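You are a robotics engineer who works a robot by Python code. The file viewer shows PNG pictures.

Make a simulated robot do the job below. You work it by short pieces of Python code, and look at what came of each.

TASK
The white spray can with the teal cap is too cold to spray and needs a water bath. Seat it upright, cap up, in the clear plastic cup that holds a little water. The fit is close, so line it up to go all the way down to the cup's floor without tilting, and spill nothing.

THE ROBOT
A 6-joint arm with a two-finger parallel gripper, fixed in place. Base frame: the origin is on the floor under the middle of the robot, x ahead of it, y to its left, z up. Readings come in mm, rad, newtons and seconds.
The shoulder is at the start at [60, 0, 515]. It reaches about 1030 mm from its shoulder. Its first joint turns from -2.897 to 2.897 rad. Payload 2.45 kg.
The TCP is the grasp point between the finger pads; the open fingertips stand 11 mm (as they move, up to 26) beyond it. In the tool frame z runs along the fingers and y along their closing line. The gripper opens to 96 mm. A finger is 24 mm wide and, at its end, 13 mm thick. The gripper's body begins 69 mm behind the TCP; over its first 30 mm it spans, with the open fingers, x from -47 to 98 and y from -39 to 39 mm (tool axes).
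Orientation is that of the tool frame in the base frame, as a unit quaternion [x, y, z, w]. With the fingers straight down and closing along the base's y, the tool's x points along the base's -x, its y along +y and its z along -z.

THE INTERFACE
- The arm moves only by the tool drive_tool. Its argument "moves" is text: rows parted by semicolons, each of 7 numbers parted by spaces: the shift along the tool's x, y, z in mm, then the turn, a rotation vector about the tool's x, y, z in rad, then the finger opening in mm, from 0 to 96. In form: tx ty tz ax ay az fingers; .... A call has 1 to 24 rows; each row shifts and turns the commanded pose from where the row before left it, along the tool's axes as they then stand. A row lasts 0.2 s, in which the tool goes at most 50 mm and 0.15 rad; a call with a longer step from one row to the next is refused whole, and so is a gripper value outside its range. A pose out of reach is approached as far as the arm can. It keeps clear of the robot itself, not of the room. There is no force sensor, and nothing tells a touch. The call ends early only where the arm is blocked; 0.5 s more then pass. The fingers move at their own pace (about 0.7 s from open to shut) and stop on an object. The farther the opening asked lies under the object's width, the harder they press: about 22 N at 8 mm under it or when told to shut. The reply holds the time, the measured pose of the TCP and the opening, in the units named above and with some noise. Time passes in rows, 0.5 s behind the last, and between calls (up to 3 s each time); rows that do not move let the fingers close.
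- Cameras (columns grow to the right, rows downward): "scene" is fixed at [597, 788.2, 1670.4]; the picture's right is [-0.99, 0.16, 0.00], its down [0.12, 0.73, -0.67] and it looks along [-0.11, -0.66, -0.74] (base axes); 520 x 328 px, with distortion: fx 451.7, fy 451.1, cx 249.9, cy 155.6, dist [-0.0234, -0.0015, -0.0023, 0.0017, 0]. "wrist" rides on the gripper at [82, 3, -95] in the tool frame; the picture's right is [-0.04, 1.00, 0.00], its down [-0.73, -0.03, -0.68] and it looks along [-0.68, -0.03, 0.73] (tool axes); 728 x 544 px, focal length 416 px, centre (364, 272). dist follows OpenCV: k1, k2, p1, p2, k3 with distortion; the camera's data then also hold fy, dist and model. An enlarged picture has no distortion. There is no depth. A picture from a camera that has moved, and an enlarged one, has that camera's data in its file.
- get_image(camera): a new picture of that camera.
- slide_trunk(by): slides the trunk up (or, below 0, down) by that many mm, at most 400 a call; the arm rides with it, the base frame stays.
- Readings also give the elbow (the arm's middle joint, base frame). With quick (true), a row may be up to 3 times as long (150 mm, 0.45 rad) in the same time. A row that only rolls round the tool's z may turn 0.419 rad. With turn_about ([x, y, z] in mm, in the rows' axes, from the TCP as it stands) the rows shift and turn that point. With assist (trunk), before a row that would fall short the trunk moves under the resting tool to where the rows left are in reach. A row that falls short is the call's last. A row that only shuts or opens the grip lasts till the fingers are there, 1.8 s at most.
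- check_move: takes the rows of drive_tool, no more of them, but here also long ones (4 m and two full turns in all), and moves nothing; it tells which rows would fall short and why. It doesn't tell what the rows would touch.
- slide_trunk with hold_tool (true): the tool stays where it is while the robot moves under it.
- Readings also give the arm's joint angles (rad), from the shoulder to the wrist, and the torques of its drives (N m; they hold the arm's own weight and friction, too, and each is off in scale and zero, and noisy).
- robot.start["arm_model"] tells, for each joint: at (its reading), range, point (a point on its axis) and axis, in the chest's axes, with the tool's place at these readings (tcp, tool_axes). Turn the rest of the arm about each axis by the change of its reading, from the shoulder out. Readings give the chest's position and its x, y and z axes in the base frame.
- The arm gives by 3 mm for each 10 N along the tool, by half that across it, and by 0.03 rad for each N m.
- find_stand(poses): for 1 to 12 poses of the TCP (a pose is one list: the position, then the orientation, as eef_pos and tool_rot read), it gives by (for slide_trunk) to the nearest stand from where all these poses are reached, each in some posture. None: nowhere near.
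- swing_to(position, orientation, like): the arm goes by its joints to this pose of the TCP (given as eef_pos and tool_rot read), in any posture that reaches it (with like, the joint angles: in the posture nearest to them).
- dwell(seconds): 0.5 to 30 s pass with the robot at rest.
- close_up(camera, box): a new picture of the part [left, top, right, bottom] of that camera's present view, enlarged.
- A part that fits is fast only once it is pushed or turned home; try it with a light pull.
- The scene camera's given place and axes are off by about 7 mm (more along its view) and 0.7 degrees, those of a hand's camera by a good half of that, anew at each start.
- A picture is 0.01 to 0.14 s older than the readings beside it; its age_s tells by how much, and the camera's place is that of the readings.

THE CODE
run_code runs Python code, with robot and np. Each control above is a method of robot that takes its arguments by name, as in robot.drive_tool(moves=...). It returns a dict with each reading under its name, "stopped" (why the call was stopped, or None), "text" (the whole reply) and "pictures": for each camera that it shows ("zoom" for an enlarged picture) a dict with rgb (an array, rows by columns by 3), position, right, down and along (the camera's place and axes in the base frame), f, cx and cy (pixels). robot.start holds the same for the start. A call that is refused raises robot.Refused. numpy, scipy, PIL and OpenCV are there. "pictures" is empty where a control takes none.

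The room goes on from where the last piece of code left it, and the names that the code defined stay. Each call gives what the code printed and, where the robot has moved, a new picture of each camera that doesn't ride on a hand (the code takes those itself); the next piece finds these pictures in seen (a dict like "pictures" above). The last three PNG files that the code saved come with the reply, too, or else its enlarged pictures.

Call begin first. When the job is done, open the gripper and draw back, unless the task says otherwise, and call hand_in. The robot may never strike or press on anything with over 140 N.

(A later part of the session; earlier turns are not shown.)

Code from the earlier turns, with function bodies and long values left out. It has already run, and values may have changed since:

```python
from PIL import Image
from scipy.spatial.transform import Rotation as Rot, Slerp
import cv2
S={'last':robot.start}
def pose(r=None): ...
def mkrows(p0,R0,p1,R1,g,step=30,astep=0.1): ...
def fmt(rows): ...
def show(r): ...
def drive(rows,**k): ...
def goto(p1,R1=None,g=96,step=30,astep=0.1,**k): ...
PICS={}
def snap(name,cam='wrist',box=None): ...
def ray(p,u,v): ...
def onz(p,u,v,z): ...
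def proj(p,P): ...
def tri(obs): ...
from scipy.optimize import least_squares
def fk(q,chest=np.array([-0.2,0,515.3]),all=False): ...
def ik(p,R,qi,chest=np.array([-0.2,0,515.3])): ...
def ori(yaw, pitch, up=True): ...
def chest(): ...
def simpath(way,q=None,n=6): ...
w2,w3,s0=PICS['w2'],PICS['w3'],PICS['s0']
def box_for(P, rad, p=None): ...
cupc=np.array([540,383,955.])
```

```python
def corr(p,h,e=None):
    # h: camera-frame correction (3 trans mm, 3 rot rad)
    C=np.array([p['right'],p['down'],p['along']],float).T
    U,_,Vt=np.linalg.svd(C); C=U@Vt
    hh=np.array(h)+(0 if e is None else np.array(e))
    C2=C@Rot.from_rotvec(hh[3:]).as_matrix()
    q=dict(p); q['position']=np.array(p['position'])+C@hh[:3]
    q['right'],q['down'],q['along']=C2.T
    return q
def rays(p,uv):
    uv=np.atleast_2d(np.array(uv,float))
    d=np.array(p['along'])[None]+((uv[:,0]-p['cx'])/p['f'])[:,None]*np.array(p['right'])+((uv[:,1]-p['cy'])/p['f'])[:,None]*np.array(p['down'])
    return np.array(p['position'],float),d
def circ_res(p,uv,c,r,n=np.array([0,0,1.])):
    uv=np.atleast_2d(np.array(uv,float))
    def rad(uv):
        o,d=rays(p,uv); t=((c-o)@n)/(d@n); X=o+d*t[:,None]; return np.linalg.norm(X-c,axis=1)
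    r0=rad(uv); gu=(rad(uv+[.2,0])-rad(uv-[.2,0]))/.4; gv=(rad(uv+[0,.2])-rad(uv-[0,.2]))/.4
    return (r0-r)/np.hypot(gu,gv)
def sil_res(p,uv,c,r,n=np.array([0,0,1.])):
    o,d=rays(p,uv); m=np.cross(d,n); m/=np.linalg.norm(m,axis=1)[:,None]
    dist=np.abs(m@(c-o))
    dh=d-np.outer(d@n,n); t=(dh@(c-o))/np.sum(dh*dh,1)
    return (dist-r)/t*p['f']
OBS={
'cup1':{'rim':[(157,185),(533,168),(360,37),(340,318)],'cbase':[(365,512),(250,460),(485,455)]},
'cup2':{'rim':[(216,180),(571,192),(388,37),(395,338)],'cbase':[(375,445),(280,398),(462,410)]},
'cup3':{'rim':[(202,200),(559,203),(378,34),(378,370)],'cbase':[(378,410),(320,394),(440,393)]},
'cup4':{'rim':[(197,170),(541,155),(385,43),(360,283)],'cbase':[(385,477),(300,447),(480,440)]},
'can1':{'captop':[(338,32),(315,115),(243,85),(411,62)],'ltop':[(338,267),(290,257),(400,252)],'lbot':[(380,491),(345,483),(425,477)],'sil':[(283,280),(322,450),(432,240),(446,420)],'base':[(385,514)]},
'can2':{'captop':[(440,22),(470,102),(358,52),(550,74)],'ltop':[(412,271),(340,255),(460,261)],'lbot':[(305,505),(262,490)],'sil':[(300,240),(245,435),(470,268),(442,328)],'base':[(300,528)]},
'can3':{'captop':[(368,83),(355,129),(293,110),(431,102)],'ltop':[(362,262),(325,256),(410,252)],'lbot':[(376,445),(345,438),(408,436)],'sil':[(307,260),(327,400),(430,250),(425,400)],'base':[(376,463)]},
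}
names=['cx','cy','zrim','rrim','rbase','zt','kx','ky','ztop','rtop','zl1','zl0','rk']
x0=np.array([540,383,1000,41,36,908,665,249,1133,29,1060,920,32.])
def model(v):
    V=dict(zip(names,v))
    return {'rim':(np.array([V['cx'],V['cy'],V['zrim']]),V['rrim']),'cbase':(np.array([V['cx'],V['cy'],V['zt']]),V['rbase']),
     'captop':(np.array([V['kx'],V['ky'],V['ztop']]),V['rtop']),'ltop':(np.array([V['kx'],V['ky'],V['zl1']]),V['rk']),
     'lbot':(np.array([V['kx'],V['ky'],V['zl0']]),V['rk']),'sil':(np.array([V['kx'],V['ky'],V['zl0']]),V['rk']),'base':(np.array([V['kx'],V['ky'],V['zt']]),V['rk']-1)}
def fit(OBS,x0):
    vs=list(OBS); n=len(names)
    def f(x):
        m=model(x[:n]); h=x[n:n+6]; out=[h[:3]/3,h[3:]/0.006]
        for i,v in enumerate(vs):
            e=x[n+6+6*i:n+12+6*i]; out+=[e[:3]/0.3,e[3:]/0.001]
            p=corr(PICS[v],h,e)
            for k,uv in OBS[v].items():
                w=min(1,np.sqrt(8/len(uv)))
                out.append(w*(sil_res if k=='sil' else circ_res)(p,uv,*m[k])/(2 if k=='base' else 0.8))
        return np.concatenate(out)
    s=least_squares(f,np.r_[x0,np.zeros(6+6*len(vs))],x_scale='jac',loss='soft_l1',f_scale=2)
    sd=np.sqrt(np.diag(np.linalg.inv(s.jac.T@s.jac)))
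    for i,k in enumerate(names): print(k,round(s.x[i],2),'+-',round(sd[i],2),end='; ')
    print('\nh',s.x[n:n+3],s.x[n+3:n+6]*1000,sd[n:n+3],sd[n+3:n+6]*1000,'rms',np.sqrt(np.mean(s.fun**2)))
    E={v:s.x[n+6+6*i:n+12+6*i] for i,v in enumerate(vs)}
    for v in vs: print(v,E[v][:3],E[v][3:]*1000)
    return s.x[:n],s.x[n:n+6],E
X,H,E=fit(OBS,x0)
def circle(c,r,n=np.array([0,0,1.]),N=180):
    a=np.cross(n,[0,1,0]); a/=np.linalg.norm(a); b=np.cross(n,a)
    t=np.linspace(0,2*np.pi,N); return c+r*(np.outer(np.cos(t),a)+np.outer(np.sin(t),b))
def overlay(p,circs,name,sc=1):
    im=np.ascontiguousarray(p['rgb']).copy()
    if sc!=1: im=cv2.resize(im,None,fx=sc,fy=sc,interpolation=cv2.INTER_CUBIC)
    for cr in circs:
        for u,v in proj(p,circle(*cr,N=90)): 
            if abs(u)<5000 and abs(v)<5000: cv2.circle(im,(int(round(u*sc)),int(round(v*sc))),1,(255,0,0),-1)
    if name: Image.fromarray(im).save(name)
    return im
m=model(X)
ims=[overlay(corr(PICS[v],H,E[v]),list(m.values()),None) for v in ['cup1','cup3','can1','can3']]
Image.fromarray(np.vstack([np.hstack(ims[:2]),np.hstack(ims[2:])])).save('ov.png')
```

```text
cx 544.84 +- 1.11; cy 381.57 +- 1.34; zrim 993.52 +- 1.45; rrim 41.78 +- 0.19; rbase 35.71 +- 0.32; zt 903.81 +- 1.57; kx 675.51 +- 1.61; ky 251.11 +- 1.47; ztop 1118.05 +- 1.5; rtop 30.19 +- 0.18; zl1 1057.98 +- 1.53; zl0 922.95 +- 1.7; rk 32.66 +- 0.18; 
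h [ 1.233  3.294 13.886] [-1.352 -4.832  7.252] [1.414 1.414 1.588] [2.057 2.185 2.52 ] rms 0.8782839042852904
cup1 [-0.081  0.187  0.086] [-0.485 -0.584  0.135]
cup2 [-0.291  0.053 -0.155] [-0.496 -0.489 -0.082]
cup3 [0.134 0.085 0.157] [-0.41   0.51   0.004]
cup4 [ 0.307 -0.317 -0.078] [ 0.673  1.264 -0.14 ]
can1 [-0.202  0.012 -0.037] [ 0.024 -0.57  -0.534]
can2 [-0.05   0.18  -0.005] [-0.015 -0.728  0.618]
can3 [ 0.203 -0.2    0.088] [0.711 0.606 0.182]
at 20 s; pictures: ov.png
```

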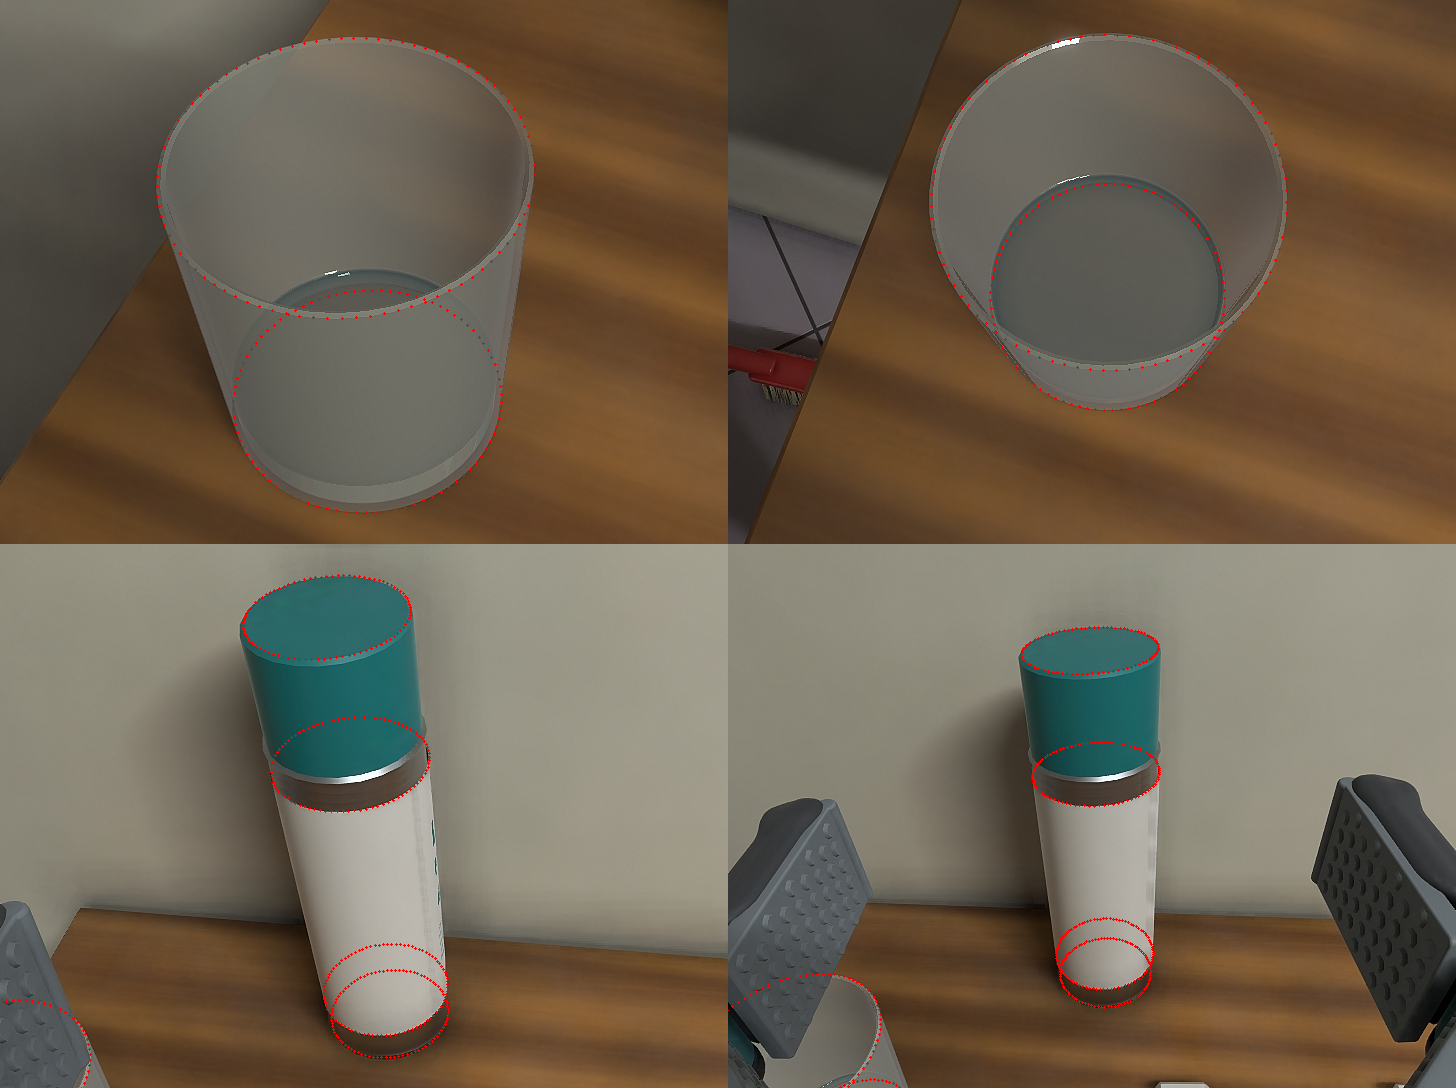

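```python
snap('padL',box=[50,170,290,390])
snap('padR',box=[470,155,710,375])
```

```text
at 20 s; pictures: padL.png, padR.png
```

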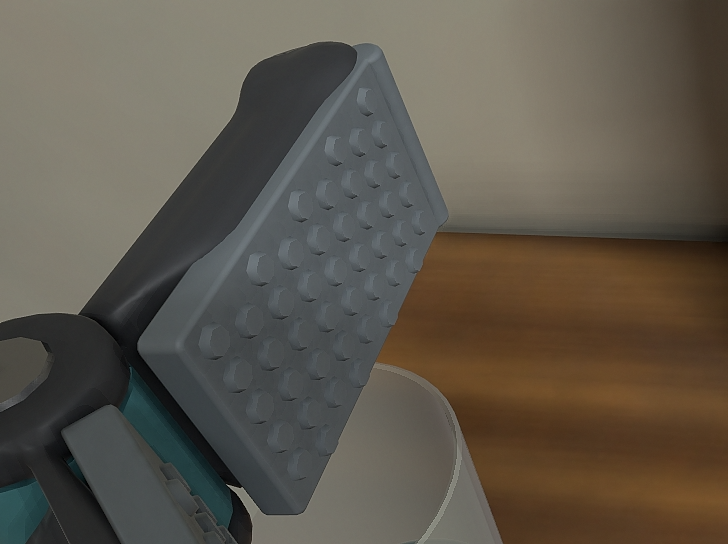

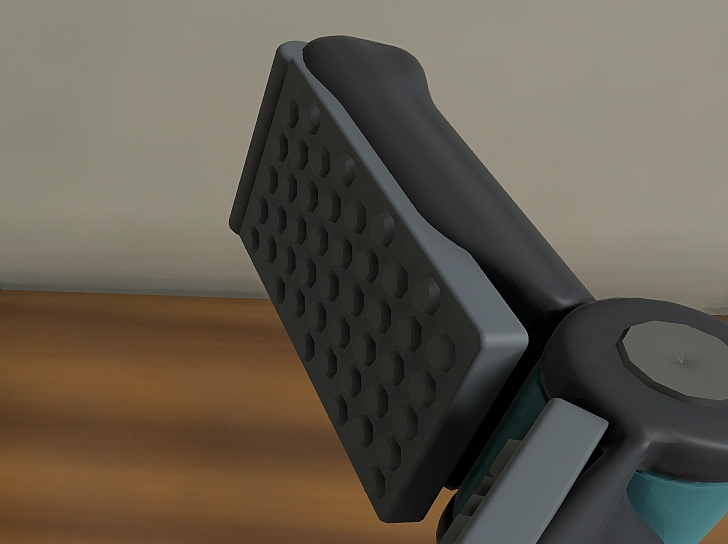

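```python
PADS={'padL':[(380,47),(449,218),(180,350),(303,513)],'padR':[(279,45),(229,228),(481,342),(383,521)]}
def padpts(h):
    out={}
    for k,sg in (('padL',-1),('padR',1)):
        p=corr(PICS[k],h); tp,tR=PICS[k]['tool']
        o,d=rays(p,PADS[k]); o=tR.inv().apply(o-tp); d=tR.inv().apply(d)
        out[k]=o+d*((sg*47.85-o[1])/d[:,1])[:,None]
    return out
for h in (np.zeros(6),H):
    print(padpts(h))
for k in ['w2','w3','w4','w5','w6','w7','padL']:
    p=PICS[k]; tp,tR=p['tool']; print(k,tR.inv().apply(p['position']-tp),tR.inv().apply(p['along']),tR.inv().apply(p['right']))
from scipy.ndimage import map_coordinates, gaussian_filter
def snap_edges(p,uv,nrm,rng=3.0,minmag=2.0,sign=0):
    im=gaussian_filter(p['rgb'].astype(float),(0.8,0.8,0))
    s=np.arange(-rng-1,rng+1.01,0.25); out=[]
    for a,n in zip(uv,nrm):
        if not(6<a[0]<im.shape[1]-6 and 6<a[1]<im.shape[0]-6): continue
        tg=np.array([-n[1],n[0]]); prof=0
        for k in (-2,-1,0,1,2):
            q=a+k*tg+np.outer(s,n)
            prof=prof+np.stack([map_coordinates(im[...,c],[q[:,1],q[:,0]],order=1) for c in range(3)],1)/5
        g=(prof[4:]-prof[:-4]); mag=np.linalg.norm(g,axis=1)
        if sign: mag=mag*(np.sign(g.sum(1))==sign)
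        i=np.argmax(mag)
        if mag[i]>minmag and 0<i<len(mag)-1: out.append(a+s[i+2]*n)
    return np.array(out)
def arc(p,c,r,near=None,n=np.array([0,0,1.]),N=60,lim=0.25):
    P=circle(c,r,n,N+1)[:-1]; uv=proj(p,P)
    tg=np.roll(uv,-1,0)-np.roll(uv,1,0); tg/=np.linalg.norm(tg,axis=1)[:,None]
    nr=np.stack([tg[:,1],-tg[:,0]],1); nr*=np.sign(np.sum(nr*(uv-uv.mean(0)),1))[:,None]
    if near is not None:
        v=np.array(p['position'])-c; v-=n*(v@n); v/=np.linalg.norm(v)
        k=((P-c)@v/r*(1 if near else -1))>lim; uv,nr=uv[k],nr[k]
    return uv,nr
def silh(p,c,r,z0,z1,n=np.array([0,0,1.]),N=12):
    v=np.array(p['position'])-c; v-=n*(v@n); D=np.linalg.norm(v); v/=D; w=np.cross(n,v)
    U=[];NR=[]
    for sg in (1,-1):
        off=r*(v*r/D+sg*w*np.sqrt(1-(r/D)**2))
        uv=proj(p,c+off+np.outer(np.linspace(z0,z1,N),n)); t=uv[-1]-uv[0]; t/=np.linalg.norm(t)
        nr=np.array([t[1],-t[0]]); nr*=np.sign(nr@(uv[0]-proj(p,c+z0*n)[0]))
        U.append(uv);NR.append(np.tile(nr,(N,1)))
    return np.vstack(U),np.vstack(NR)
O2={}
for v in OBS:
    p=corr(PICS[v],H,E[v]); o={}
    if v.startswith('cup'):
        o['rim']=snap_edges(p,*arc(p,*m['rim']),rng=2)
        o['cbase']=snap_edges(p,*arc(p,*m['cbase'],near=True,lim=0.6),rng=2.5)
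    else:
        o['captop']=snap_edges(p,*arc(p,*m['captop'],near=False,lim=0.6),rng=2)
        o['captop']=np.vstack([o['captop'],snap_edges(p,*arc(p,*m['captop'],near=True,lim=0.6),rng=2,minmag=1.5)])
        o['ltop']=snap_edges(p,*arc(p,*m['ltop'],near=True),minmag=10)
        o['lbot']=snap_edges(p,*arc(p,*m['lbot'],near=True),minmag=10)
        o['sil']=snap_edges(p,*silh(p,*m['sil'],5,125),rng=2.5,minmag=5)
        if v=='can2':
            for k in ('lbot','sil'): o[k]=o[k][~((o[k][:,0]>305)&(o[k][:,1]>335))]
        o['base']=OBS[v]['base']
    O2[v]=o; print(v,{k:len(a) for k,a in o.items()})
def fit(OBS,x0,pads=True):
    vs=list(OBS); n=len(names)
    def f(x):
        m=model(x[:n]); h=x[n:n+6]; out=[h[:3]/np.array([4,4,12]),h[3:]/0.007]
        if pads:
            pp=padpts(h); L,Rr=pp['padL'],pp['padR']
            out+=[(L-Rr)[:,[0,2]].ravel()/0.8,(L[[0,2],0]+L[[1,3],0]+Rr[[0,2],0]+Rr[[1,3],0])/4/0.7]
        for i,v in enumerate(vs):
            e=x[n+6+6*i:n+12+6*i]; out+=[e[:3]/0.3,e[3:]/0.001]
            p=corr(PICS[v],h,e)
            for k,uv in OBS[v].items():
                w=min(1,np.sqrt(10/len(uv)))
                out.append(w*(sil_res if k=='sil' else circ_res)(p,uv,*m[k])/(2 if k=='base' else 0.6))
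        return np.concatenate(out)
    s=least_squares(f,np.r_[x0,np.zeros(6+6*len(vs))],x_scale='jac',loss='soft_l1',f_scale=2)
    sd=np.sqrt(np.diag(np.linalg.inv(s.jac.T@s.jac)))
    for i,k in enumerate(names): print(k,round(s.x[i],2),'+-',round(sd[i],2),end='; ')
    print('\nh',s.x[n:n+3],s.x[n+3:n+6]*1000,sd[n:n+3],sd[n+3:n+6]*1000,'rms',np.sqrt(np.mean(s.fun**2)))
    E={v:s.x[n+6+6*i:n+12+6*i] for i,v in enumerate(vs)}
    for v in vs: print(v,E[v][:3],E[v][3:]*1000)
    return s.x[:n],s.x[n:n+6],E
_=fit(O2,X,False)
X,H,E=fit(O2,X); m=model(X)
print(padpts(H))
```

```text
{'padL': array([[ 26.873, -47.85 ,   0.927],
       [  2.648, -47.85 ,   1.055],
       [ 27.942, -47.85 , -43.059],
       [  5.479, -47.85 , -42.534]]), 'padR': array([[ 28.151,  47.85 ,  -0.112],
       [  4.472,  47.85 ,  -0.79 ],
       [ 29.205,  47.85 , -43.512],
       [  7.684,  47.85 , -43.74 ]])}
{'padL': array([[ 14.857, -47.85 ,   9.589],
       [ -9.231, -47.85 ,   9.301],
       [ 16.049, -47.85 , -34.782],
       [ -6.279, -47.85 , -34.478]]), 'padR': array([[ 16.259,  47.85 ,   6.821],
       [ -7.568,  47.85 ,   6.551],
       [ 17.303,  47.85 , -36.119],
       [ -4.362,  47.85 , -36.162]])}
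w2 [ 83.886   4.441 -94.344] [-0.679 -0.026  0.734] [-0.038  0.999  0.   ]
w3 [ 83.802   3.698 -94.418] [-0.678 -0.029  0.734] [-0.041  0.999  0.001]
w4 [ 83.02    4.189 -93.432] [-0.678 -0.027  0.735] [-0.04   0.999 -0.   ]
w5 [ 84.011   3.847 -97.247] [-0.679 -0.028  0.734] [-0.04   0.999  0.   ]
w6 [ 82.721   1.697 -93.156] [-0.679 -0.029  0.734] [-0.041  0.999  0.001]
w7 [ 83.2     3.773 -94.21 ] [-0.68  -0.027  0.733] [-0.041  0.999 -0.001]
padL [ 83.2     3.773 -94.21 ] [-0.68  -0.027  0.733] [-0.041  0.999 -0.001]
cup1 {'rim': 59, 'cbase': 17}
cup2 {'rim': 59, 'cbase': 17}
cup3 {'rim': 59, 'cbase': 17}
cup4 {'rim': 57, 'cbase': 17}
can1 {'captop': 34, 'ltop': 24, 'lbot': 25, 'sil': 21, 'base': 1}
can2 {'captop': 36, 'ltop': 24, 'lbot': 14, 'sil': 16, 'base': 1}
can3 {'captop': 34, 'ltop': 23, 'lbot': 25, 'sil': 24, 'base': 1}
cx 544.84 +- 0.93; cy 381.9 +- 1.14; zrim 993.08 +- 1.22; rrim 41.71 +- 0.15; rbase 35.61 +- 0.21; zt 903.46 +- 1.35; kx 674.8 +- 1.28; ky 251.74 +- 1.28; ztop 1117.3 +- 1.29; rtop 29.75 +- 0.15; zl1 1057.66 +- 1.34; zl0 922.78 +- 1.51; rk 32.58 +- 0.11; 
h [ 1.159  2.774 15.029] [-3.745 -5.074  7.037] [1.171 1.121 1.345] [1.423 1.626 2.011] rms 0.39975280083661796
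cup1 [-0.192  0.113  0.073] [-0.241 -0.444 -0.298]
cup2 [-0.202  0.178 -0.129] [-0.523 -0.686  0.197]
cup3 [ 0.153 -0.01   0.197] [0.018 0.344 0.05 ]
cup4 [ 0.332 -0.311 -0.153] [ 0.957  1.382 -0.179]
can1 [-0.155 -0.017  0.025] [ 0.24  -1.31   0.117]
can2 [-0.015  0.13  -0.139] [-0.644  0.211  0.209]
can3 [ 0.109 -0.092  0.136] [0.166 0.403 0.031]
cx 544.2 +- 0.8; cy 382.31 +- 0.41; zrim 990.56 +- 0.81; rrim 41.62 +- 0.14; rbase 35.45 +- 0.19; zt 901.13 +- 1.03; kx 675.04 +- 1.25; ky 252.5 +- 0.55; ztop 1114.35 +- 0.71; rtop 29.82 +- 0.15; zl1 1054.69 +- 0.79; zl0 919.96 +- 1.1; rk 32.58 +- 0.11; 
h [ 0.861  4.855 17.61 ] [-2.669 -5.645  6.126] [0.205 0.838 0.923] [1.372 1.372 1.61 ] rms 0.4230935053866543
cup1 [-0.203  0.152  0.131] [-0.377 -0.523 -0.274]
cup2 [-0.147  0.308 -0.276] [-0.829 -0.483  0.232]
cup3 [ 0.143 -0.331  0.389] [ 0.756  0.362 -0.004]
cup4 [ 0.264 -0.212 -0.305] [ 0.588  1.065 -0.16 ]
can1 [-0.122 -0.072  0.062] [ 0.478 -1.292  0.296]
can2 [ 0.021  0.065 -0.068] [-0.463  0.418  0.003]
can3 [ 0.074 -0.017 -0.025] [-0.137  0.227  0.084]
{'padL': array([[ 11.753, -47.85 ,   9.945],
       [-12.051, -47.85 ,   9.643],
       [ 12.92 , -47.85 , -33.823],
       [ -9.17 , -47.85 , -33.544]]), 'padR': array([[ 11.681,  47.85 ,   9.854],
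       [-12.484,  47.85 ,   9.535],
       [ 12.873,  47.85 , -33.789],
       [ -9.07 ,  47.85 , -33.867]])}
at 20 s; pictures: none, as the robot has not moved
```

```python
r=robot.get_image(camera='wrist'); print(r['text'], list(r))
for i in range(4):
    r=robot.dwell(seconds=0.5); S['last']=r; show(r)
    p=robot.get_image(camera='wrist')['pictures']['wrist']; tp,tR=pose()
    print(p['position'],tR.inv().apply(p['position']-tp),fk(r['joint angles'],chest())[0])
print(PICS['padL']['position'],PICS['w7']['position'])
for i in range(3):
    r=drive([[0,0,0,0,0,0,96]])
```

```text
taken ['stopped', 'text', 'taken', 'pictures']
t 20.3 pos [499.7, 233.5, 1130.6] rot [0.707, 0.036, 0.705, -0.036] grip 95.7 stopped None
   q [-0.764, -0.258, 0.0, 1.66, -1.354, 0.679, -1.845] tau [-0.11, -7.31, 0.02, -8.43, -0.6, -0.32, 0.0] elbow [10.0, -47.2, 1026.4] trunk [-150.0, 0.0]
[ 406.3  219.9 1213.8] [ 82.934   4.017 -94.534] [ 500.199  233.516 1130.729]
t 20.8 pos [499.6, 233.5, 1130.7] rot [0.707, 0.037, 0.706, -0.037] grip 95.7 stopped None
   q [-0.764, -0.258, 0.0, 1.66, -1.354, 0.679, -1.845] tau [-0.01, -6.94, -0.13, -8.48, -0.64, -0.36, 0.05] elbow [10.0, -47.2, 1026.4] trunk [-150.0, 0.0]
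[ 406.3  219.9 1213.8] [ 82.967   3.774 -94.327] [ 500.199  233.516 1130.729]
t 21.3 pos [499.6, 233.5, 1130.7] rot [0.706, 0.037, 0.706, -0.037] grip 95.7 stopped None
   q [-0.764, -0.258, 0.0, 1.66, -1.354, 0.679, -1.845] tau [-0.01, -6.76, -0.05, -8.73, -0.64, -0.33, 0.0] elbow [10.0, -47.2, 1026.4] trunk [-150.0, 0.0]
[ 406.3  219.9 1213.8] [ 83.1     3.773 -94.21 ] [ 500.199  233.516 1130.729]
t 21.8 pos [499.6, 233.5, 1130.6] rot [0.706, 0.036, 0.706, -0.036] grip 95.7 stopped None
   q [-0.764, -0.258, 0.0, 1.66, -1.354, 0.679, -1.845] tau [-0.16, -6.74, -0.05, -8.51, -0.61, -0.36, 0.02] elbow [10.0, -47.2, 1026.4] trunk [-150.0, 0.0]
[ 406.3  219.9 1213.8] [ 83.2     4.039 -94.199] [ 500.199  233.516 1130.729]
[ 406.4  220.  1213.7] [ 406.4  220.  1213.7]
t 22.1 pos [499.6, 233.5, 1130.7] rot [0.707, 0.036, 0.706, -0.037] grip 95.7 stopped None
   q [-0.764, -0.258, 0.0, 1.66, -1.354, 0.679, -1.845] tau [-0.25, -6.77, -0.05, -8.52, -0.63, -0.34, -0.03] elbow [10.0, -47.2, 1026.4] trunk [-150.0, 0.0]
t 22.4 pos [499.6, 233.5, 1130.7] rot [0.707, 0.036, 0.706, -0.037] grip 95.7 stopped None
   q [-0.764, -0.258, 0.0, 1.66, -1.354, 0.679, -1.845] tau [-0.14, -6.85, -0.03, -8.64, -0.66, -0.34, 0.03] elbow [10.0, -47.2, 1026.4] trunk [-150.0, 0.0]
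t 22.7 pos [499.6, 233.5, 1130.7] rot [0.706, 0.036, 0.706, -0.036] grip 95.7 stopped None
   q [-0.764, -0.258, 0.0, 1.66, -1.354, 0.679, -1.845] tau [-0.1, -6.76, -0.03, -8.57, -0.61, -0.37, 0.02] elbow [10.0, -47.2, 1026.4] trunk [-150.0, 0.0]
at 23 s; pictures: scene
```

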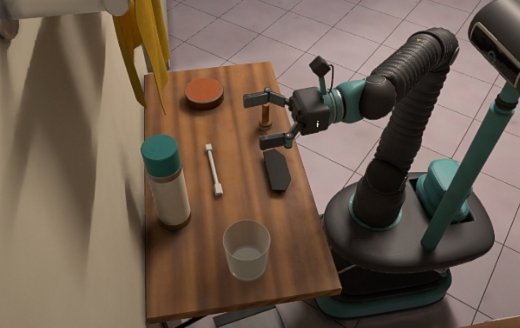

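```python
def settle(t=0.5):
    r=robot.dwell(seconds=t); S['last']=r; show(r); return r
def tilt(R=None):
    R=R or pose()[1]; x=R.apply([1,0,0]); return np.degrees(x[:2])
Rg=ori(6,0); can=np.array([675.0,252.5,1040]); fw=Rg.apply([0,0,1])
simpath([(can-85*fw,Rg),(can,Rg),(can+[0,0,118],Rg),([544,382,1158],ori(20,0)),([544,382,1042],ori(20,0))],n=2)
r=goto(can-85*fw,Rg,step=20); settle()
print('aim',can-85*fw,'tilt',tilt())
p=snap('w8'); overlay(corr(p,H),list(m.values()),'w8o.png');
```

```text
[-0.684 -0.194  0.     1.726 -1.513  0.582 -1.64 ] 0.0 [  28.  -26. 1031.  325.  216. 1085.]
[-0.618 -0.109  0.     1.765 -1.72   0.52  -1.399] 0.0 [  55.   -3. 1033.  370.  220. 1040.]
--
[-0.568 -0.019  0.     1.672 -1.733  0.47  -1.389] 0.0 [  87.   17. 1031.  412.  225. 1040.]
[-0.527  0.074  0.     1.567 -1.724  0.427 -1.402] 0.0 [ 121.   35. 1027.  455.  229. 1040.]
--
[-0.527  0.09   0.     1.393 -1.378  0.43  -1.782] 0.0 [ 127.   39. 1025.  455.  229. 1099.]
[-0.527  0.134  0.     1.18  -1.056  0.49  -2.141] 0.0 [ 142.   48. 1022.  455.  229. 1158.]
--
[-0.676  0.058  0.     1.273 -1.112  0.505 -2.084] 0.0 [ 110.   40. 1028.  394.  267. 1158.]
[-0.838  0.019  0.     1.318 -1.159  0.538 -2.041] 0.0 [  92.   35. 1030.  336.  306. 1158.]
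--
[-0.838 -0.019  0.     1.515 -1.432  0.494 -1.728] 0.0 [  81.   24. 1031.  336.  306. 1100.]
[-0.838 -0.033  0.     1.682 -1.716  0.494 -1.406] 0.0 [  77.   19. 1032.  336.  306. 1042.]
--
t 24.7 pos [588.0, 243.9, 1039.5] rot [0.706, 0.038, 0.706, -0.039] grip 95.7 stopped None
   q [-0.618, -0.113, 0.0, 1.765, -1.714, 0.511, -1.403] tau [0.25, -11.69, -0.15, -8.72, -0.52, 0.15, -0.03] elbow [52.3, -3.0, 1032.8] trunk [-150.0, 0.0]
t 25.2 pos [587.9, 244.0, 1039.5] rot [0.706, 0.038, 0.706, -0.039] grip 95.7 stopped None
   q [-0.618, -0.113, 0.0, 1.765, -1.714, 0.511, -1.405] tau [-0.25, -11.53, -0.25, -8.94, -0.49, 0.24, -0.02] elbow [52.3, -3.0, 1032.8] trunk [-150.0, 0.0]
aim [ 590.466  243.615 1040.   ] tilt [ 0.004 -0.081]
at 25 s; pictures: scene, w8.png, w8o.png
```

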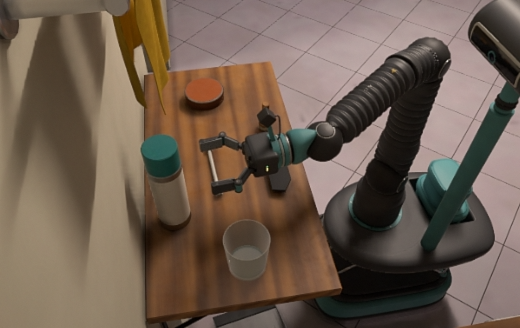

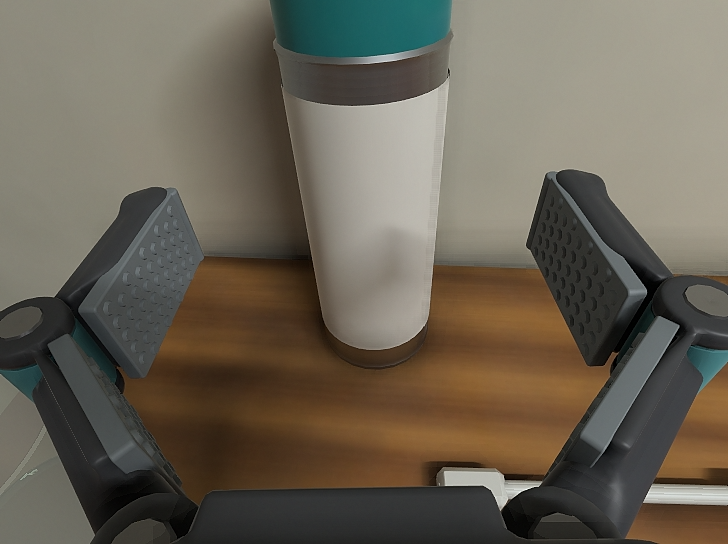

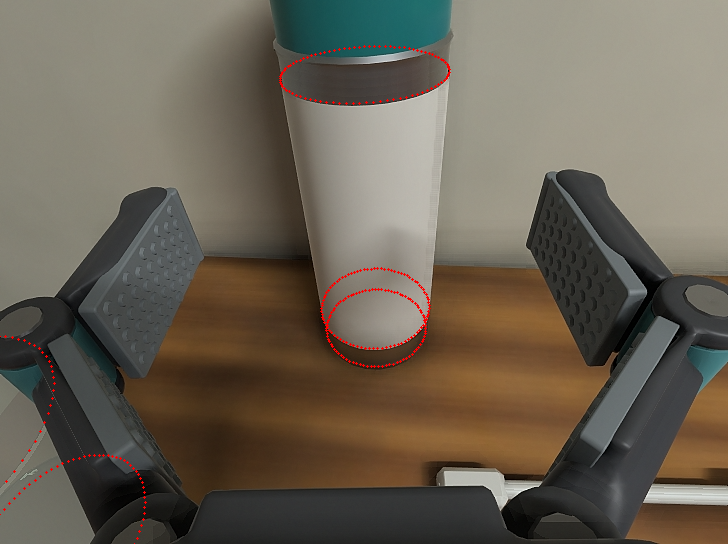

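```python
p=corr(PICS['w8'],H)
O2['w8']={'ltop':snap_edges(p,*arc(p,*m['ltop'],near=True,lim=0.4),minmag=10),'lbot':snap_edges(p,*arc(p,*m['lbot'],near=True),minmag=10),'sil':snap_edges(p,*silh(p,*m['sil'],5,125),rng=2.5,minmag=5),'base':[(378,368)]}
X,H,E=fit(O2,X); m=model(X)
can=np.array([X[6],X[7],1040])
goto(can-35*fw,Rg,step=15)
goto(can-1*fw,Rg,step=8); settle()
tp,tR=pose(); print('can in tool',tR.inv().apply(can-tp),'tilt',tilt())
p=snap('w9'); overlay(corr(p,H),list(m.values()),'w9o.png');
snap('s9',cam='scene',box=[120,110,320,290]);
```

```text
cx 544.37 +- 0.8; cy 382.37 +- 0.38; zrim 990.35 +- 0.77; rrim 41.62 +- 0.12; rbase 35.49 +- 0.18; zt 900.83 +- 0.95; kx 675.02 +- 1.07; ky 252.43 +- 0.38; ztop 1114.04 +- 0.64; rtop 29.76 +- 0.12; zl1 1054.4 +- 0.67; zl0 919.57 +- 0.84; rk 32.59 +- 0.09; 
h [ 0.843  4.585 17.784] [-3.526 -5.53   6.446] [0.188 0.817 0.9  ] [1.26  1.224 1.398] rms 0.41017433150359045
cup1 [-0.209  0.139  0.096] [-0.33  -0.499 -0.307]
cup2 [-0.166  0.326 -0.234] [-0.762 -0.543  0.23 ]
cup3 [ 0.136 -0.372  0.416] [ 0.932  0.342 -0.012]
cup4 [ 0.286 -0.167 -0.324] [ 0.541  1.178 -0.193]
can1 [-0.134 -0.02   0.076] [ 0.277 -1.22   0.183]
can2 [ 0.036  0.124 -0.072] [-0.602  0.358  0.213]
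can3 [0.092 0.127 0.   ] [-0.484  0.316  0.062]
w8 [-0.037 -0.294 -0.037] [ 0.452 -0.125  0.034]
t 26.5 pos [641.2, 249.4, 1041.4] rot [0.708, 0.037, 0.704, -0.037] grip 95.7 stopped None
   q [-0.56, 0.0, 0.0, 1.642, -1.707, 0.461, -1.417] tau [-0.42, -14.98, -0.05, -8.66, -0.5, 0.29, 0.06] elbow [94.1, 21.8, 1029.5] trunk [-150.0, 0.0]
t 27.9 pos [675.4, 251.5, 1039.4] rot [0.705, 0.038, 0.707, -0.036] grip 95.7 stopped None
   q [-0.525, 0.073, 0.0, 1.569, -1.735, 0.428, -1.395] tau [0.11, -16.01, 0.12, -9.02, -0.48, 0.19, 0.07] elbow [118.9, 34.6, 1027.1] trunk [-150.0, 0.0]
t 28.4 pos [675.7, 251.7, 1039.2] rot [0.705, 0.038, 0.707, -0.036] grip 95.7 stopped None
   q [-0.525, 0.075, 0.0, 1.567, -1.737, 0.428, -1.393] tau [-0.16, -16.68, -0.1, -8.85, -0.43, 0.27, 0.02] elbow [121.0, 34.4, 1025.5] trunk [-150.0, 0.0]
can in tool [ 0.804 -0.8   -0.601] tilt [-0.17   0.153]
at 28 s; pictures: scene, w9.png, w9o.png, s9.png
```

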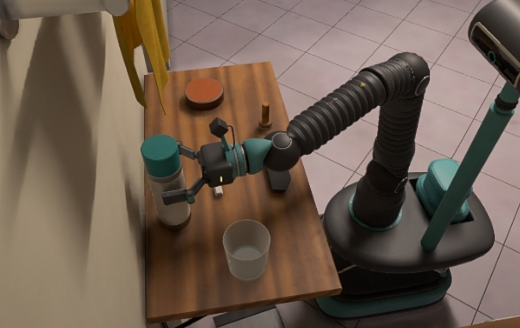

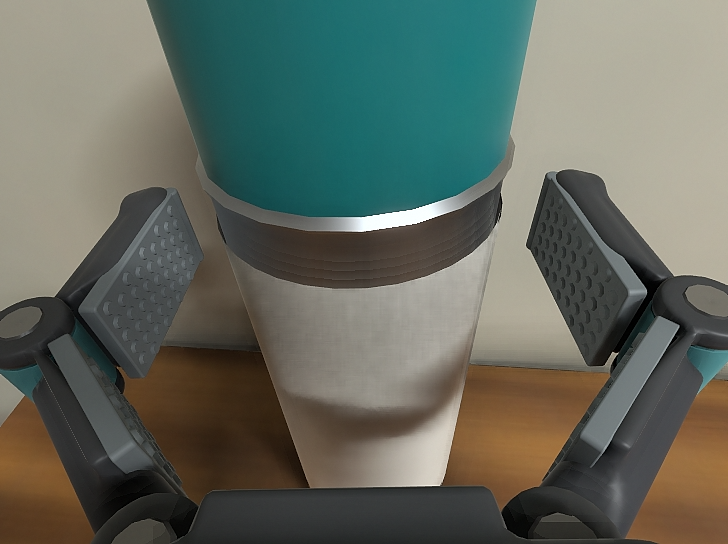

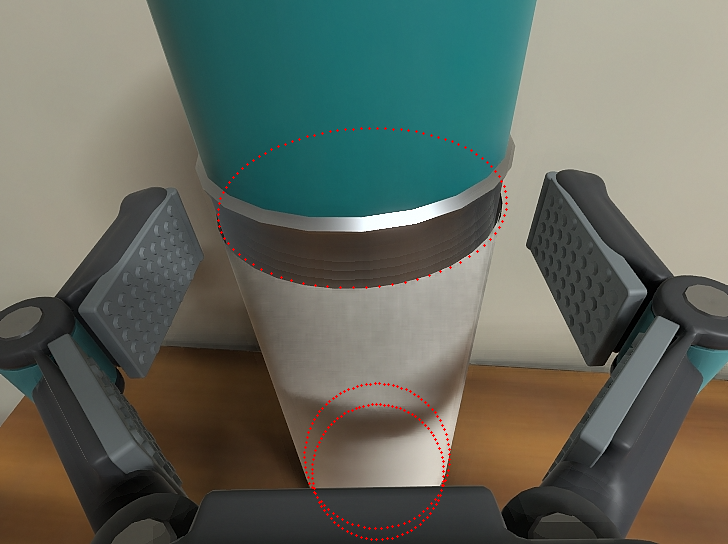

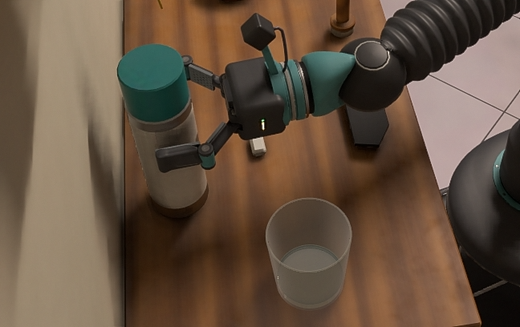

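```python
drive([[0,-0.7,0,0,0,0,96],[0,0,0,0,0,0,80],[0,0,0,0,0,0,72]]); settle()
snap('w10')
drive([[0,0,0,0,0,0,66],[0,0,0,0,0,0,60],[0,0,0,0,0,0,50]]); settle(1)
tp,tR=pose(); print('can in tool',tR.inv().apply(can-tp),'tilt',tilt())
p=snap('w11'); overlay(corr(p,H),list(m.values()),'w11o.png');
```

```text
t 29.5 pos [675.8, 252.0, 1039.9] rot [0.705, 0.038, 0.707, -0.036] grip 72.2 stopped None
   q [-0.525, 0.075, 0.0, 1.566, -1.731, 0.428, -1.398] tau [-0.53, -16.39, 0.06, -9.11, -0.47, 0.26, 0.04] elbow [124.6, 35.7, 1025.8] trunk [-150.0, 0.0]
t 30.0 pos [676.7, 253.2, 1039.3] rot [0.705, 0.038, 0.707, -0.036] grip 71.9 stopped None
   q [-0.525, 0.075, 0.0, 1.566, -1.731, 0.428, -1.398] tau [-0.02, -16.72, -0.1, -9.04, -0.43, 0.25, 0.02] elbow [124.6, 35.7, 1025.8] trunk [-150.0, 0.0]
t 31.7 pos [676.7, 252.9, 1039.0] rot [0.705, 0.037, 0.707, -0.037] grip 63.9 stopped None
   q [-0.525, 0.075, 0.0, 1.567, -1.738, 0.428, -1.389] tau [-0.23, -16.31, 0.08, -8.46, -0.4, 0.12, 0.07] elbow [124.6, 35.7, 1025.8] trunk [-150.0, 0.0]
t 32.7 pos [676.7, 252.9, 1039.0] rot [0.705, 0.036, 0.708, -0.037] grip 63.9 stopped None
   q [-0.525, 0.075, 0.0, 1.567, -1.738, 0.428, -1.389] tau [-0.58, -15.96, -0.2, -8.77, -0.34, 0.11, 0.0] elbow [119.9, 37.2, 1027.1] trunk [-150.0, 0.0]
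can in tool [ 1.008  0.288 -1.718] tilt [-0.238 -0.093]
at 33 s; pictures: scene, w10.png, w11.png, w11o.png
```

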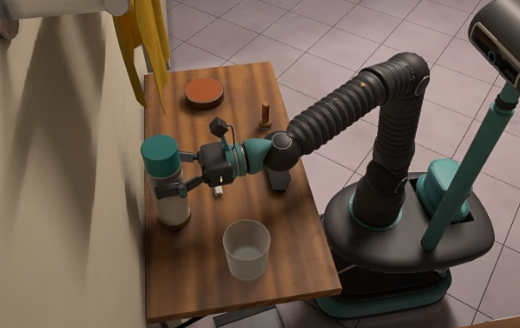

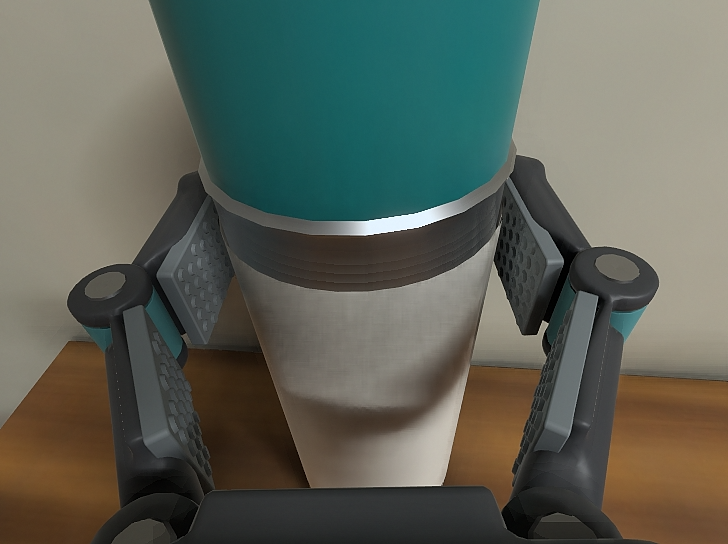

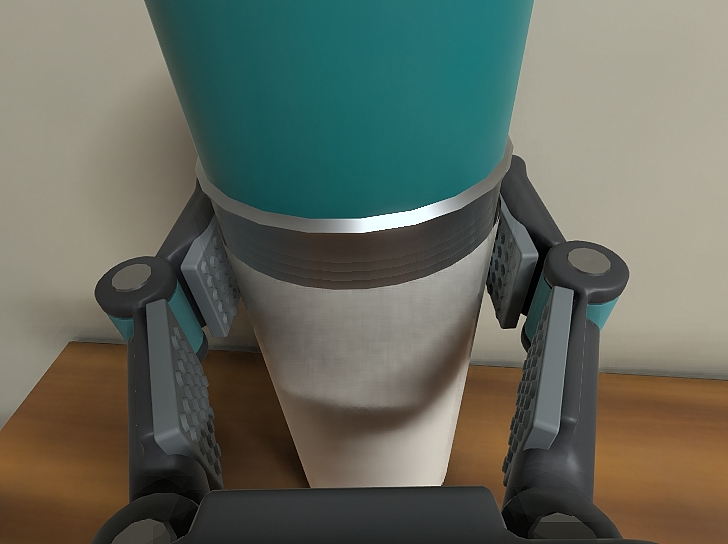

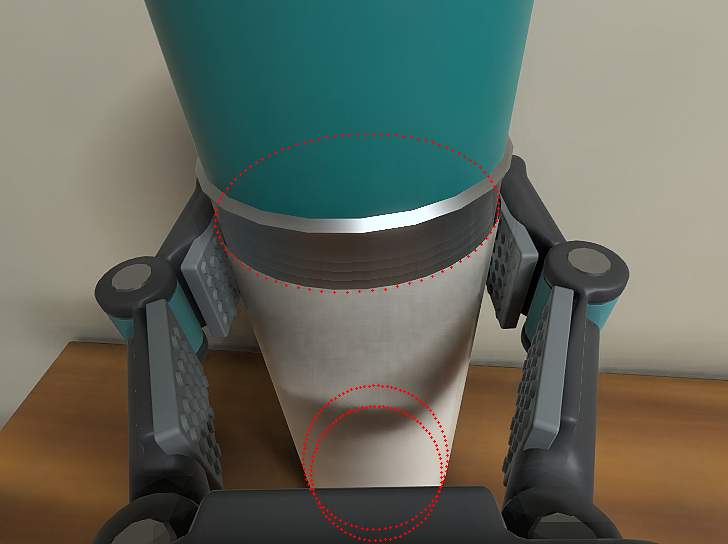

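```python
G=50
gp,gR=pose()
goto(gp+[-3,0,20],Rg,g=G,step=5); settle()
snap('w12')
d=np.abs(PICS['w12']['rgb'].astype(int)-PICS['w11']['rgb'].astype(int)).mean(2)
print('diff on can',d[150:320,260:460].mean())
```

```text
t 34.0 pos [670.9, 253.2, 1059.5] rot [0.705, 0.036, 0.707, -0.036] grip 63.9 stopped None
   q [-0.529, 0.07, 0.0, 1.522, -1.625, 0.426, -1.513] tau [0.19, -18.67, -0.21, -10.66, -0.73, 0.07, 0.1] elbow [121.5, 35.2, 1025.9] trunk [-150.0, 0.0]
t 34.5 pos [671.1, 253.2, 1059.3] rot [0.705, 0.037, 0.708, -0.037] grip 63.9 stopped None
   q [-0.529, 0.07, 0.0, 1.522, -1.628, 0.426, -1.51] tau [-0.32, -18.62, 0.04, -10.72, -0.68, 0.15, 0.02] elbow [121.5, 35.2, 1025.9] trunk [-150.0, 0.0]
diff on can 2.8464509803921567
at 35 s; pictures: scene, w12.png
```

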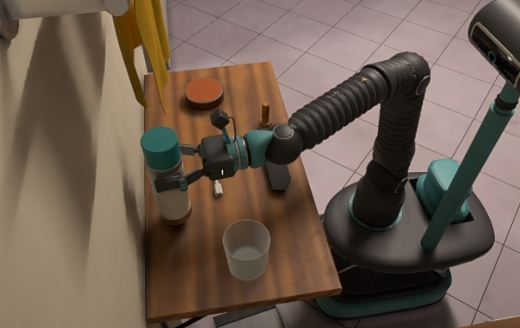

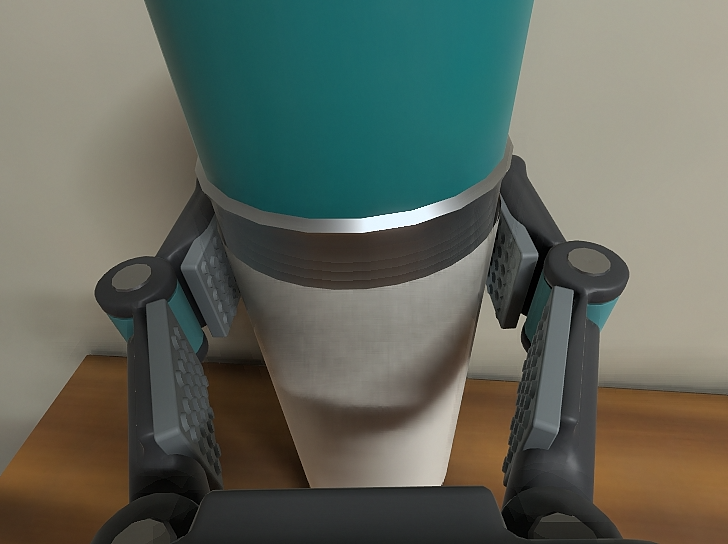

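```python
goto([662,253,1162],Rg,g=G,step=15)
Rc=ori(20,0); cup=np.array([X[0],X[1]])
goto([cup[0],cup[1],1162],Rc,g=G,step=15); settle(1)
print('tilt',tilt())
p=snap('w13'); overlay(corr(p,H),[m['rim'],m['cbase']],'w13o.png');
snap('s13',cam='scene',box=[140,100,360,300]);
d=np.abs(PICS['w13']['rgb'].astype(int)-PICS['w11']['rgb'].astype(int)).mean(2)
print('diff on can',d[150:320,260:460].mean())
```

```text
t 36.4 pos [662.5, 251.8, 1162.2] rot [0.707, 0.036, 0.705, -0.036] grip 63.9 stopped None
   q [-0.539, 0.11, 0.0, 1.196, -1.054, 0.506, -2.147] tau [0.24, -19.46, -0.22, -9.97, -0.67, -1.18, -0.02] elbow [133.7, 44.8, 1022.2] trunk [-150.0, 0.0]
t 39.3 pos [545.5, 380.9, 1162.7] rot [0.696, 0.125, 0.696, -0.124] grip 63.9 stopped None
   q [-0.831, 0.019, 0.0, 1.3, -1.124, 0.536, -2.08] tau [0.38, -15.97, -0.33, -9.92, -0.72, -1.04, 0.05] elbow [92.4, 37.3, 1030.2] trunk [-150.0, 0.0]
t 40.3 pos [545.9, 380.9, 1162.4] rot [0.697, 0.124, 0.696, -0.122] grip 63.9 stopped None
   q [-0.831, 0.021, 0.0, 1.3, -1.124, 0.536, -2.08] tau [-0.24, -16.68, 0.11, -10.08, -0.73, -0.98, -0.02] elbow [92.4, 37.3, 1030.2] trunk [-150.0, 0.0]
tilt [0.052 0.174]
diff on can 4.3201960784313735
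at 40 s; pictures: scene, w13.png, w13o.png, s13.png
```

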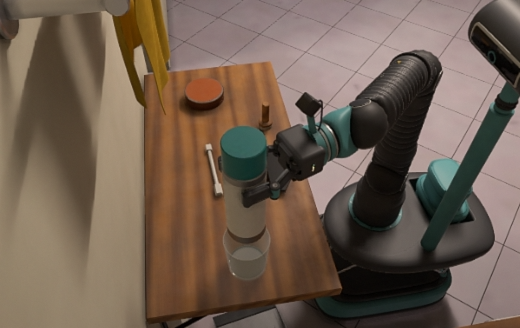

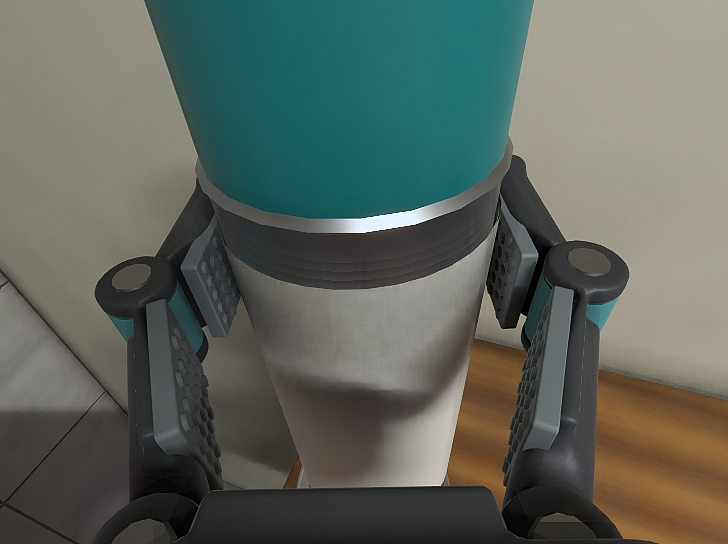

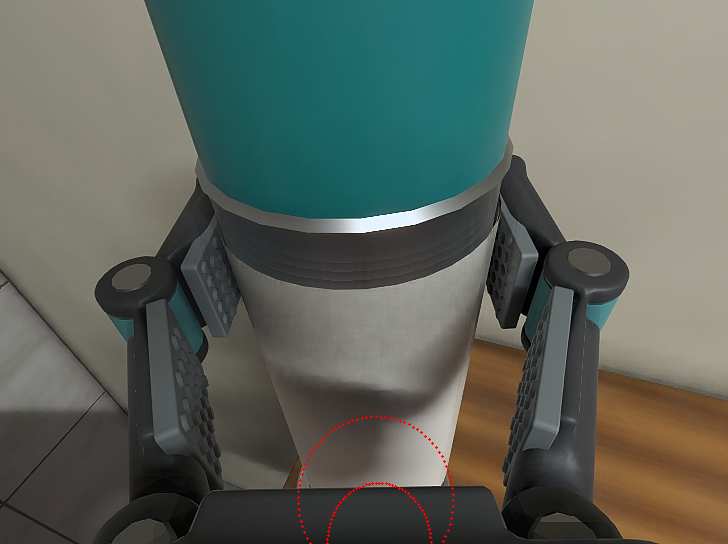

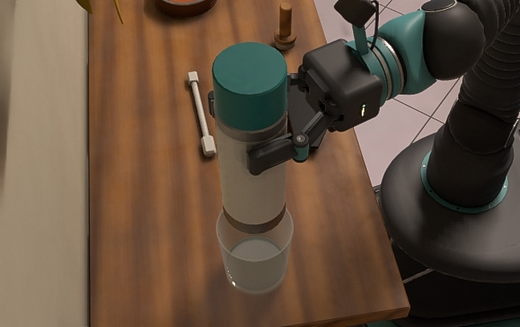

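```python
RK=X[12]; HL=X[10]-X[5]; HT=X[8]-X[5]
def can_obs(p,c,n,rc=31.0,rng=5):
    o={}
    o['ltop']=snap_edges(p,*arc(p,c,RK,near=True,n=n,N=120,lim=0.6),minmag=6,rng=rng)
    uv,nr=silh(p,c,RK,-110,-38,n=n,N=25); k=uv[:,1]<478
    o['sil']=snap_edges(p,uv[k],nr[k],rng=rng,minmag=3)
    o['cap']=snap_edges(p,*silh(p,c,rc,22,50,n=n,N=15),rng=8,minmag=5)
    return o
def fit_can(name,c0,rc=None,n0=(0,0)):
    p=corr(PICS[name],H); x=np.r_[c0,n0,rc or 31.]
    for it in range(2):
        n=np.array([x[3],x[4],1]); n/=np.linalg.norm(n)
        o=can_obs(p,x[:3],n,x[5],rng=5 if it==0 else 2.5)
        def f(x):
            n=np.array([x[3],x[4],1]); n/=np.linalg.norm(n)
            return np.r_[circ_res(p,o['ltop'],x[:3],RK,n),sil_res(p,o['sil'],x[:3],RK,n),sil_res(p,o['cap'],x[:3],x[5],n),(x[5]-rc)*100 if rc else 0]
        s=least_squares(f,x,loss='soft_l1',f_scale=0.5,x_scale='jac'); x=s.x
    n=np.array([x[3],x[4],1]); n/=np.linalg.norm(n)
    print(name,'ltop c',x[:3],'tilt deg',np.degrees(x[3:5]),'rcap',round(x[5],2),'base',x[:3]-HL*n,'rms',np.sqrt(np.mean(s.fun**2)).round(2),{k:len(v) for k,v in o.items()})
    return x
a=fit_can('w9',[X[6],X[7],X[10]])
RC=a[5]
fit_can('w10',[X[6],X[7],X[10]],RC)
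b=fit_can('w11',[X[6],X[7],X[10]],RC)
def camT(p): return np.array(p['position']),np.array([p['right'],p['down'],p['along']]).T
o,C=camT(corr(PICS['w11'],H)); cin=C.T@(b[:3]-o); nin=C.T@np.array([b[3],b[4],1])
def pred(name):
    o,C=camT(corr(PICS[name],H)); n=C@nin; return o+C@cin,n/np.linalg.norm(n)
c,n=pred('w13'); print('pred',c,np.degrees(n[:2]),c-HL*n)
fit_can('w13',c,RC)
snap('s14',cam='scene',box=[190,195,310,290]);
snap('w14',box=[270,430,490,510]);
```

```text
w9 ltop c [ 675.497  253.322 1053.545] tilt deg [0.222 0.002] rcap 31.29 base [674.903 253.316 899.969] rms 0.21 {'ltop': 35, 'sil': 50, 'cap': 18}
w10 ltop c [ 675.962  253.798 1054.394] tilt deg [0.081 0.104] rcap 31.29 base [675.743 253.519 900.817] rms 0.23 {'ltop': 35, 'sil': 50, 'cap': 18}
w11 ltop c [ 675.04   252.177 1055.075] tilt deg [0.07  0.035] rcap 31.29 base [674.852 252.083 901.498] rms 0.2 {'ltop': 35, 'sil': 49, 'cap': 18}
pred [ 544.655  381.543 1177.076] [0.308 0.396] [ 543.828  380.482 1023.505]
w13 ltop c [ 544.63   381.547 1177.119] tilt deg [0.258 0.394] rcap 31.29 base [ 543.938  380.491 1023.547] rms 0.27 {'ltop': 35, 'sil': 49, 'cap': 18}
at 40 s; pictures: s14.png, w14.png
```

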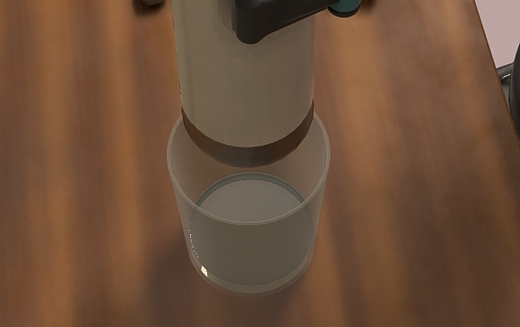

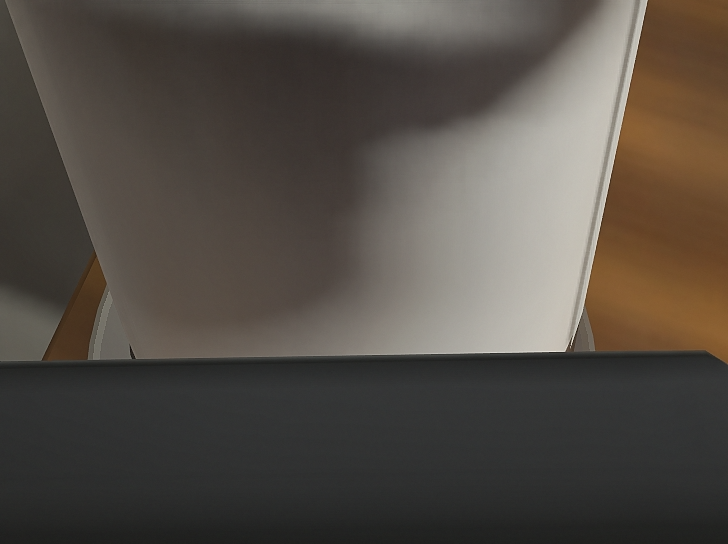

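```python
def delta(d,rot=(0,0,0),step=5,g=None):
    p0,R0=pose(); R1=Rot.from_rotvec(rot)*R0
    return drive(mkrows(p0,R0,p0+np.array(d,float),R1,G if g is None else g,step))
def measure(name):
    snap(name); c,n=pred(name); x=fit_can(name,c,RC,n[:2])
    n=np.array([x[3],x[4],1]); n/=np.linalg.norm(n); base=x[:3]-HL*n
    print('   base-cup',base-[X[0],X[1],X[5]]); return x[:3],n,base
delta([0.2,1.4,-22],rot=(np.radians(0.2),-np.radians(0.1),0)); settle()
c,n,base=measure('w15')
```

```text
t 41.7 pos [544.9, 384.1, 1139.3] rot [0.697, 0.125, 0.696, -0.122] grip 63.9 stopped None
   q [-0.838, 0.007, 0.0, 1.379, -1.234, 0.517, -1.957] tau [0.15, -16.91, -0.13, -10.01, -0.75, -0.81, 0.05] elbow [88.3, 35.9, 1031.2] trunk [-150.0, 0.0]
t 42.2 pos [545.0, 384.0, 1139.4] rot [0.697, 0.125, 0.696, -0.123] grip 63.9 stopped None
   q [-0.838, 0.007, 0.0, 1.379, -1.232, 0.517, -1.958] tau [-0.21, -16.52, 0.1, -10.47, -0.73, -0.75, 0.01] elbow [88.3, 35.9, 1031.2] trunk [-150.0, 0.0]
w15 ltop c [ 544.401  385.591 1153.526] tilt deg [0.191 0.392] rcap 31.29 base [543.888 384.54  999.953] rms 0.34 {'ltop': 35, 'sil': 50, 'cap': 18}
   base-cup [-0.483  2.173 99.128]
at 42 s; pictures: scene, w15.png
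```

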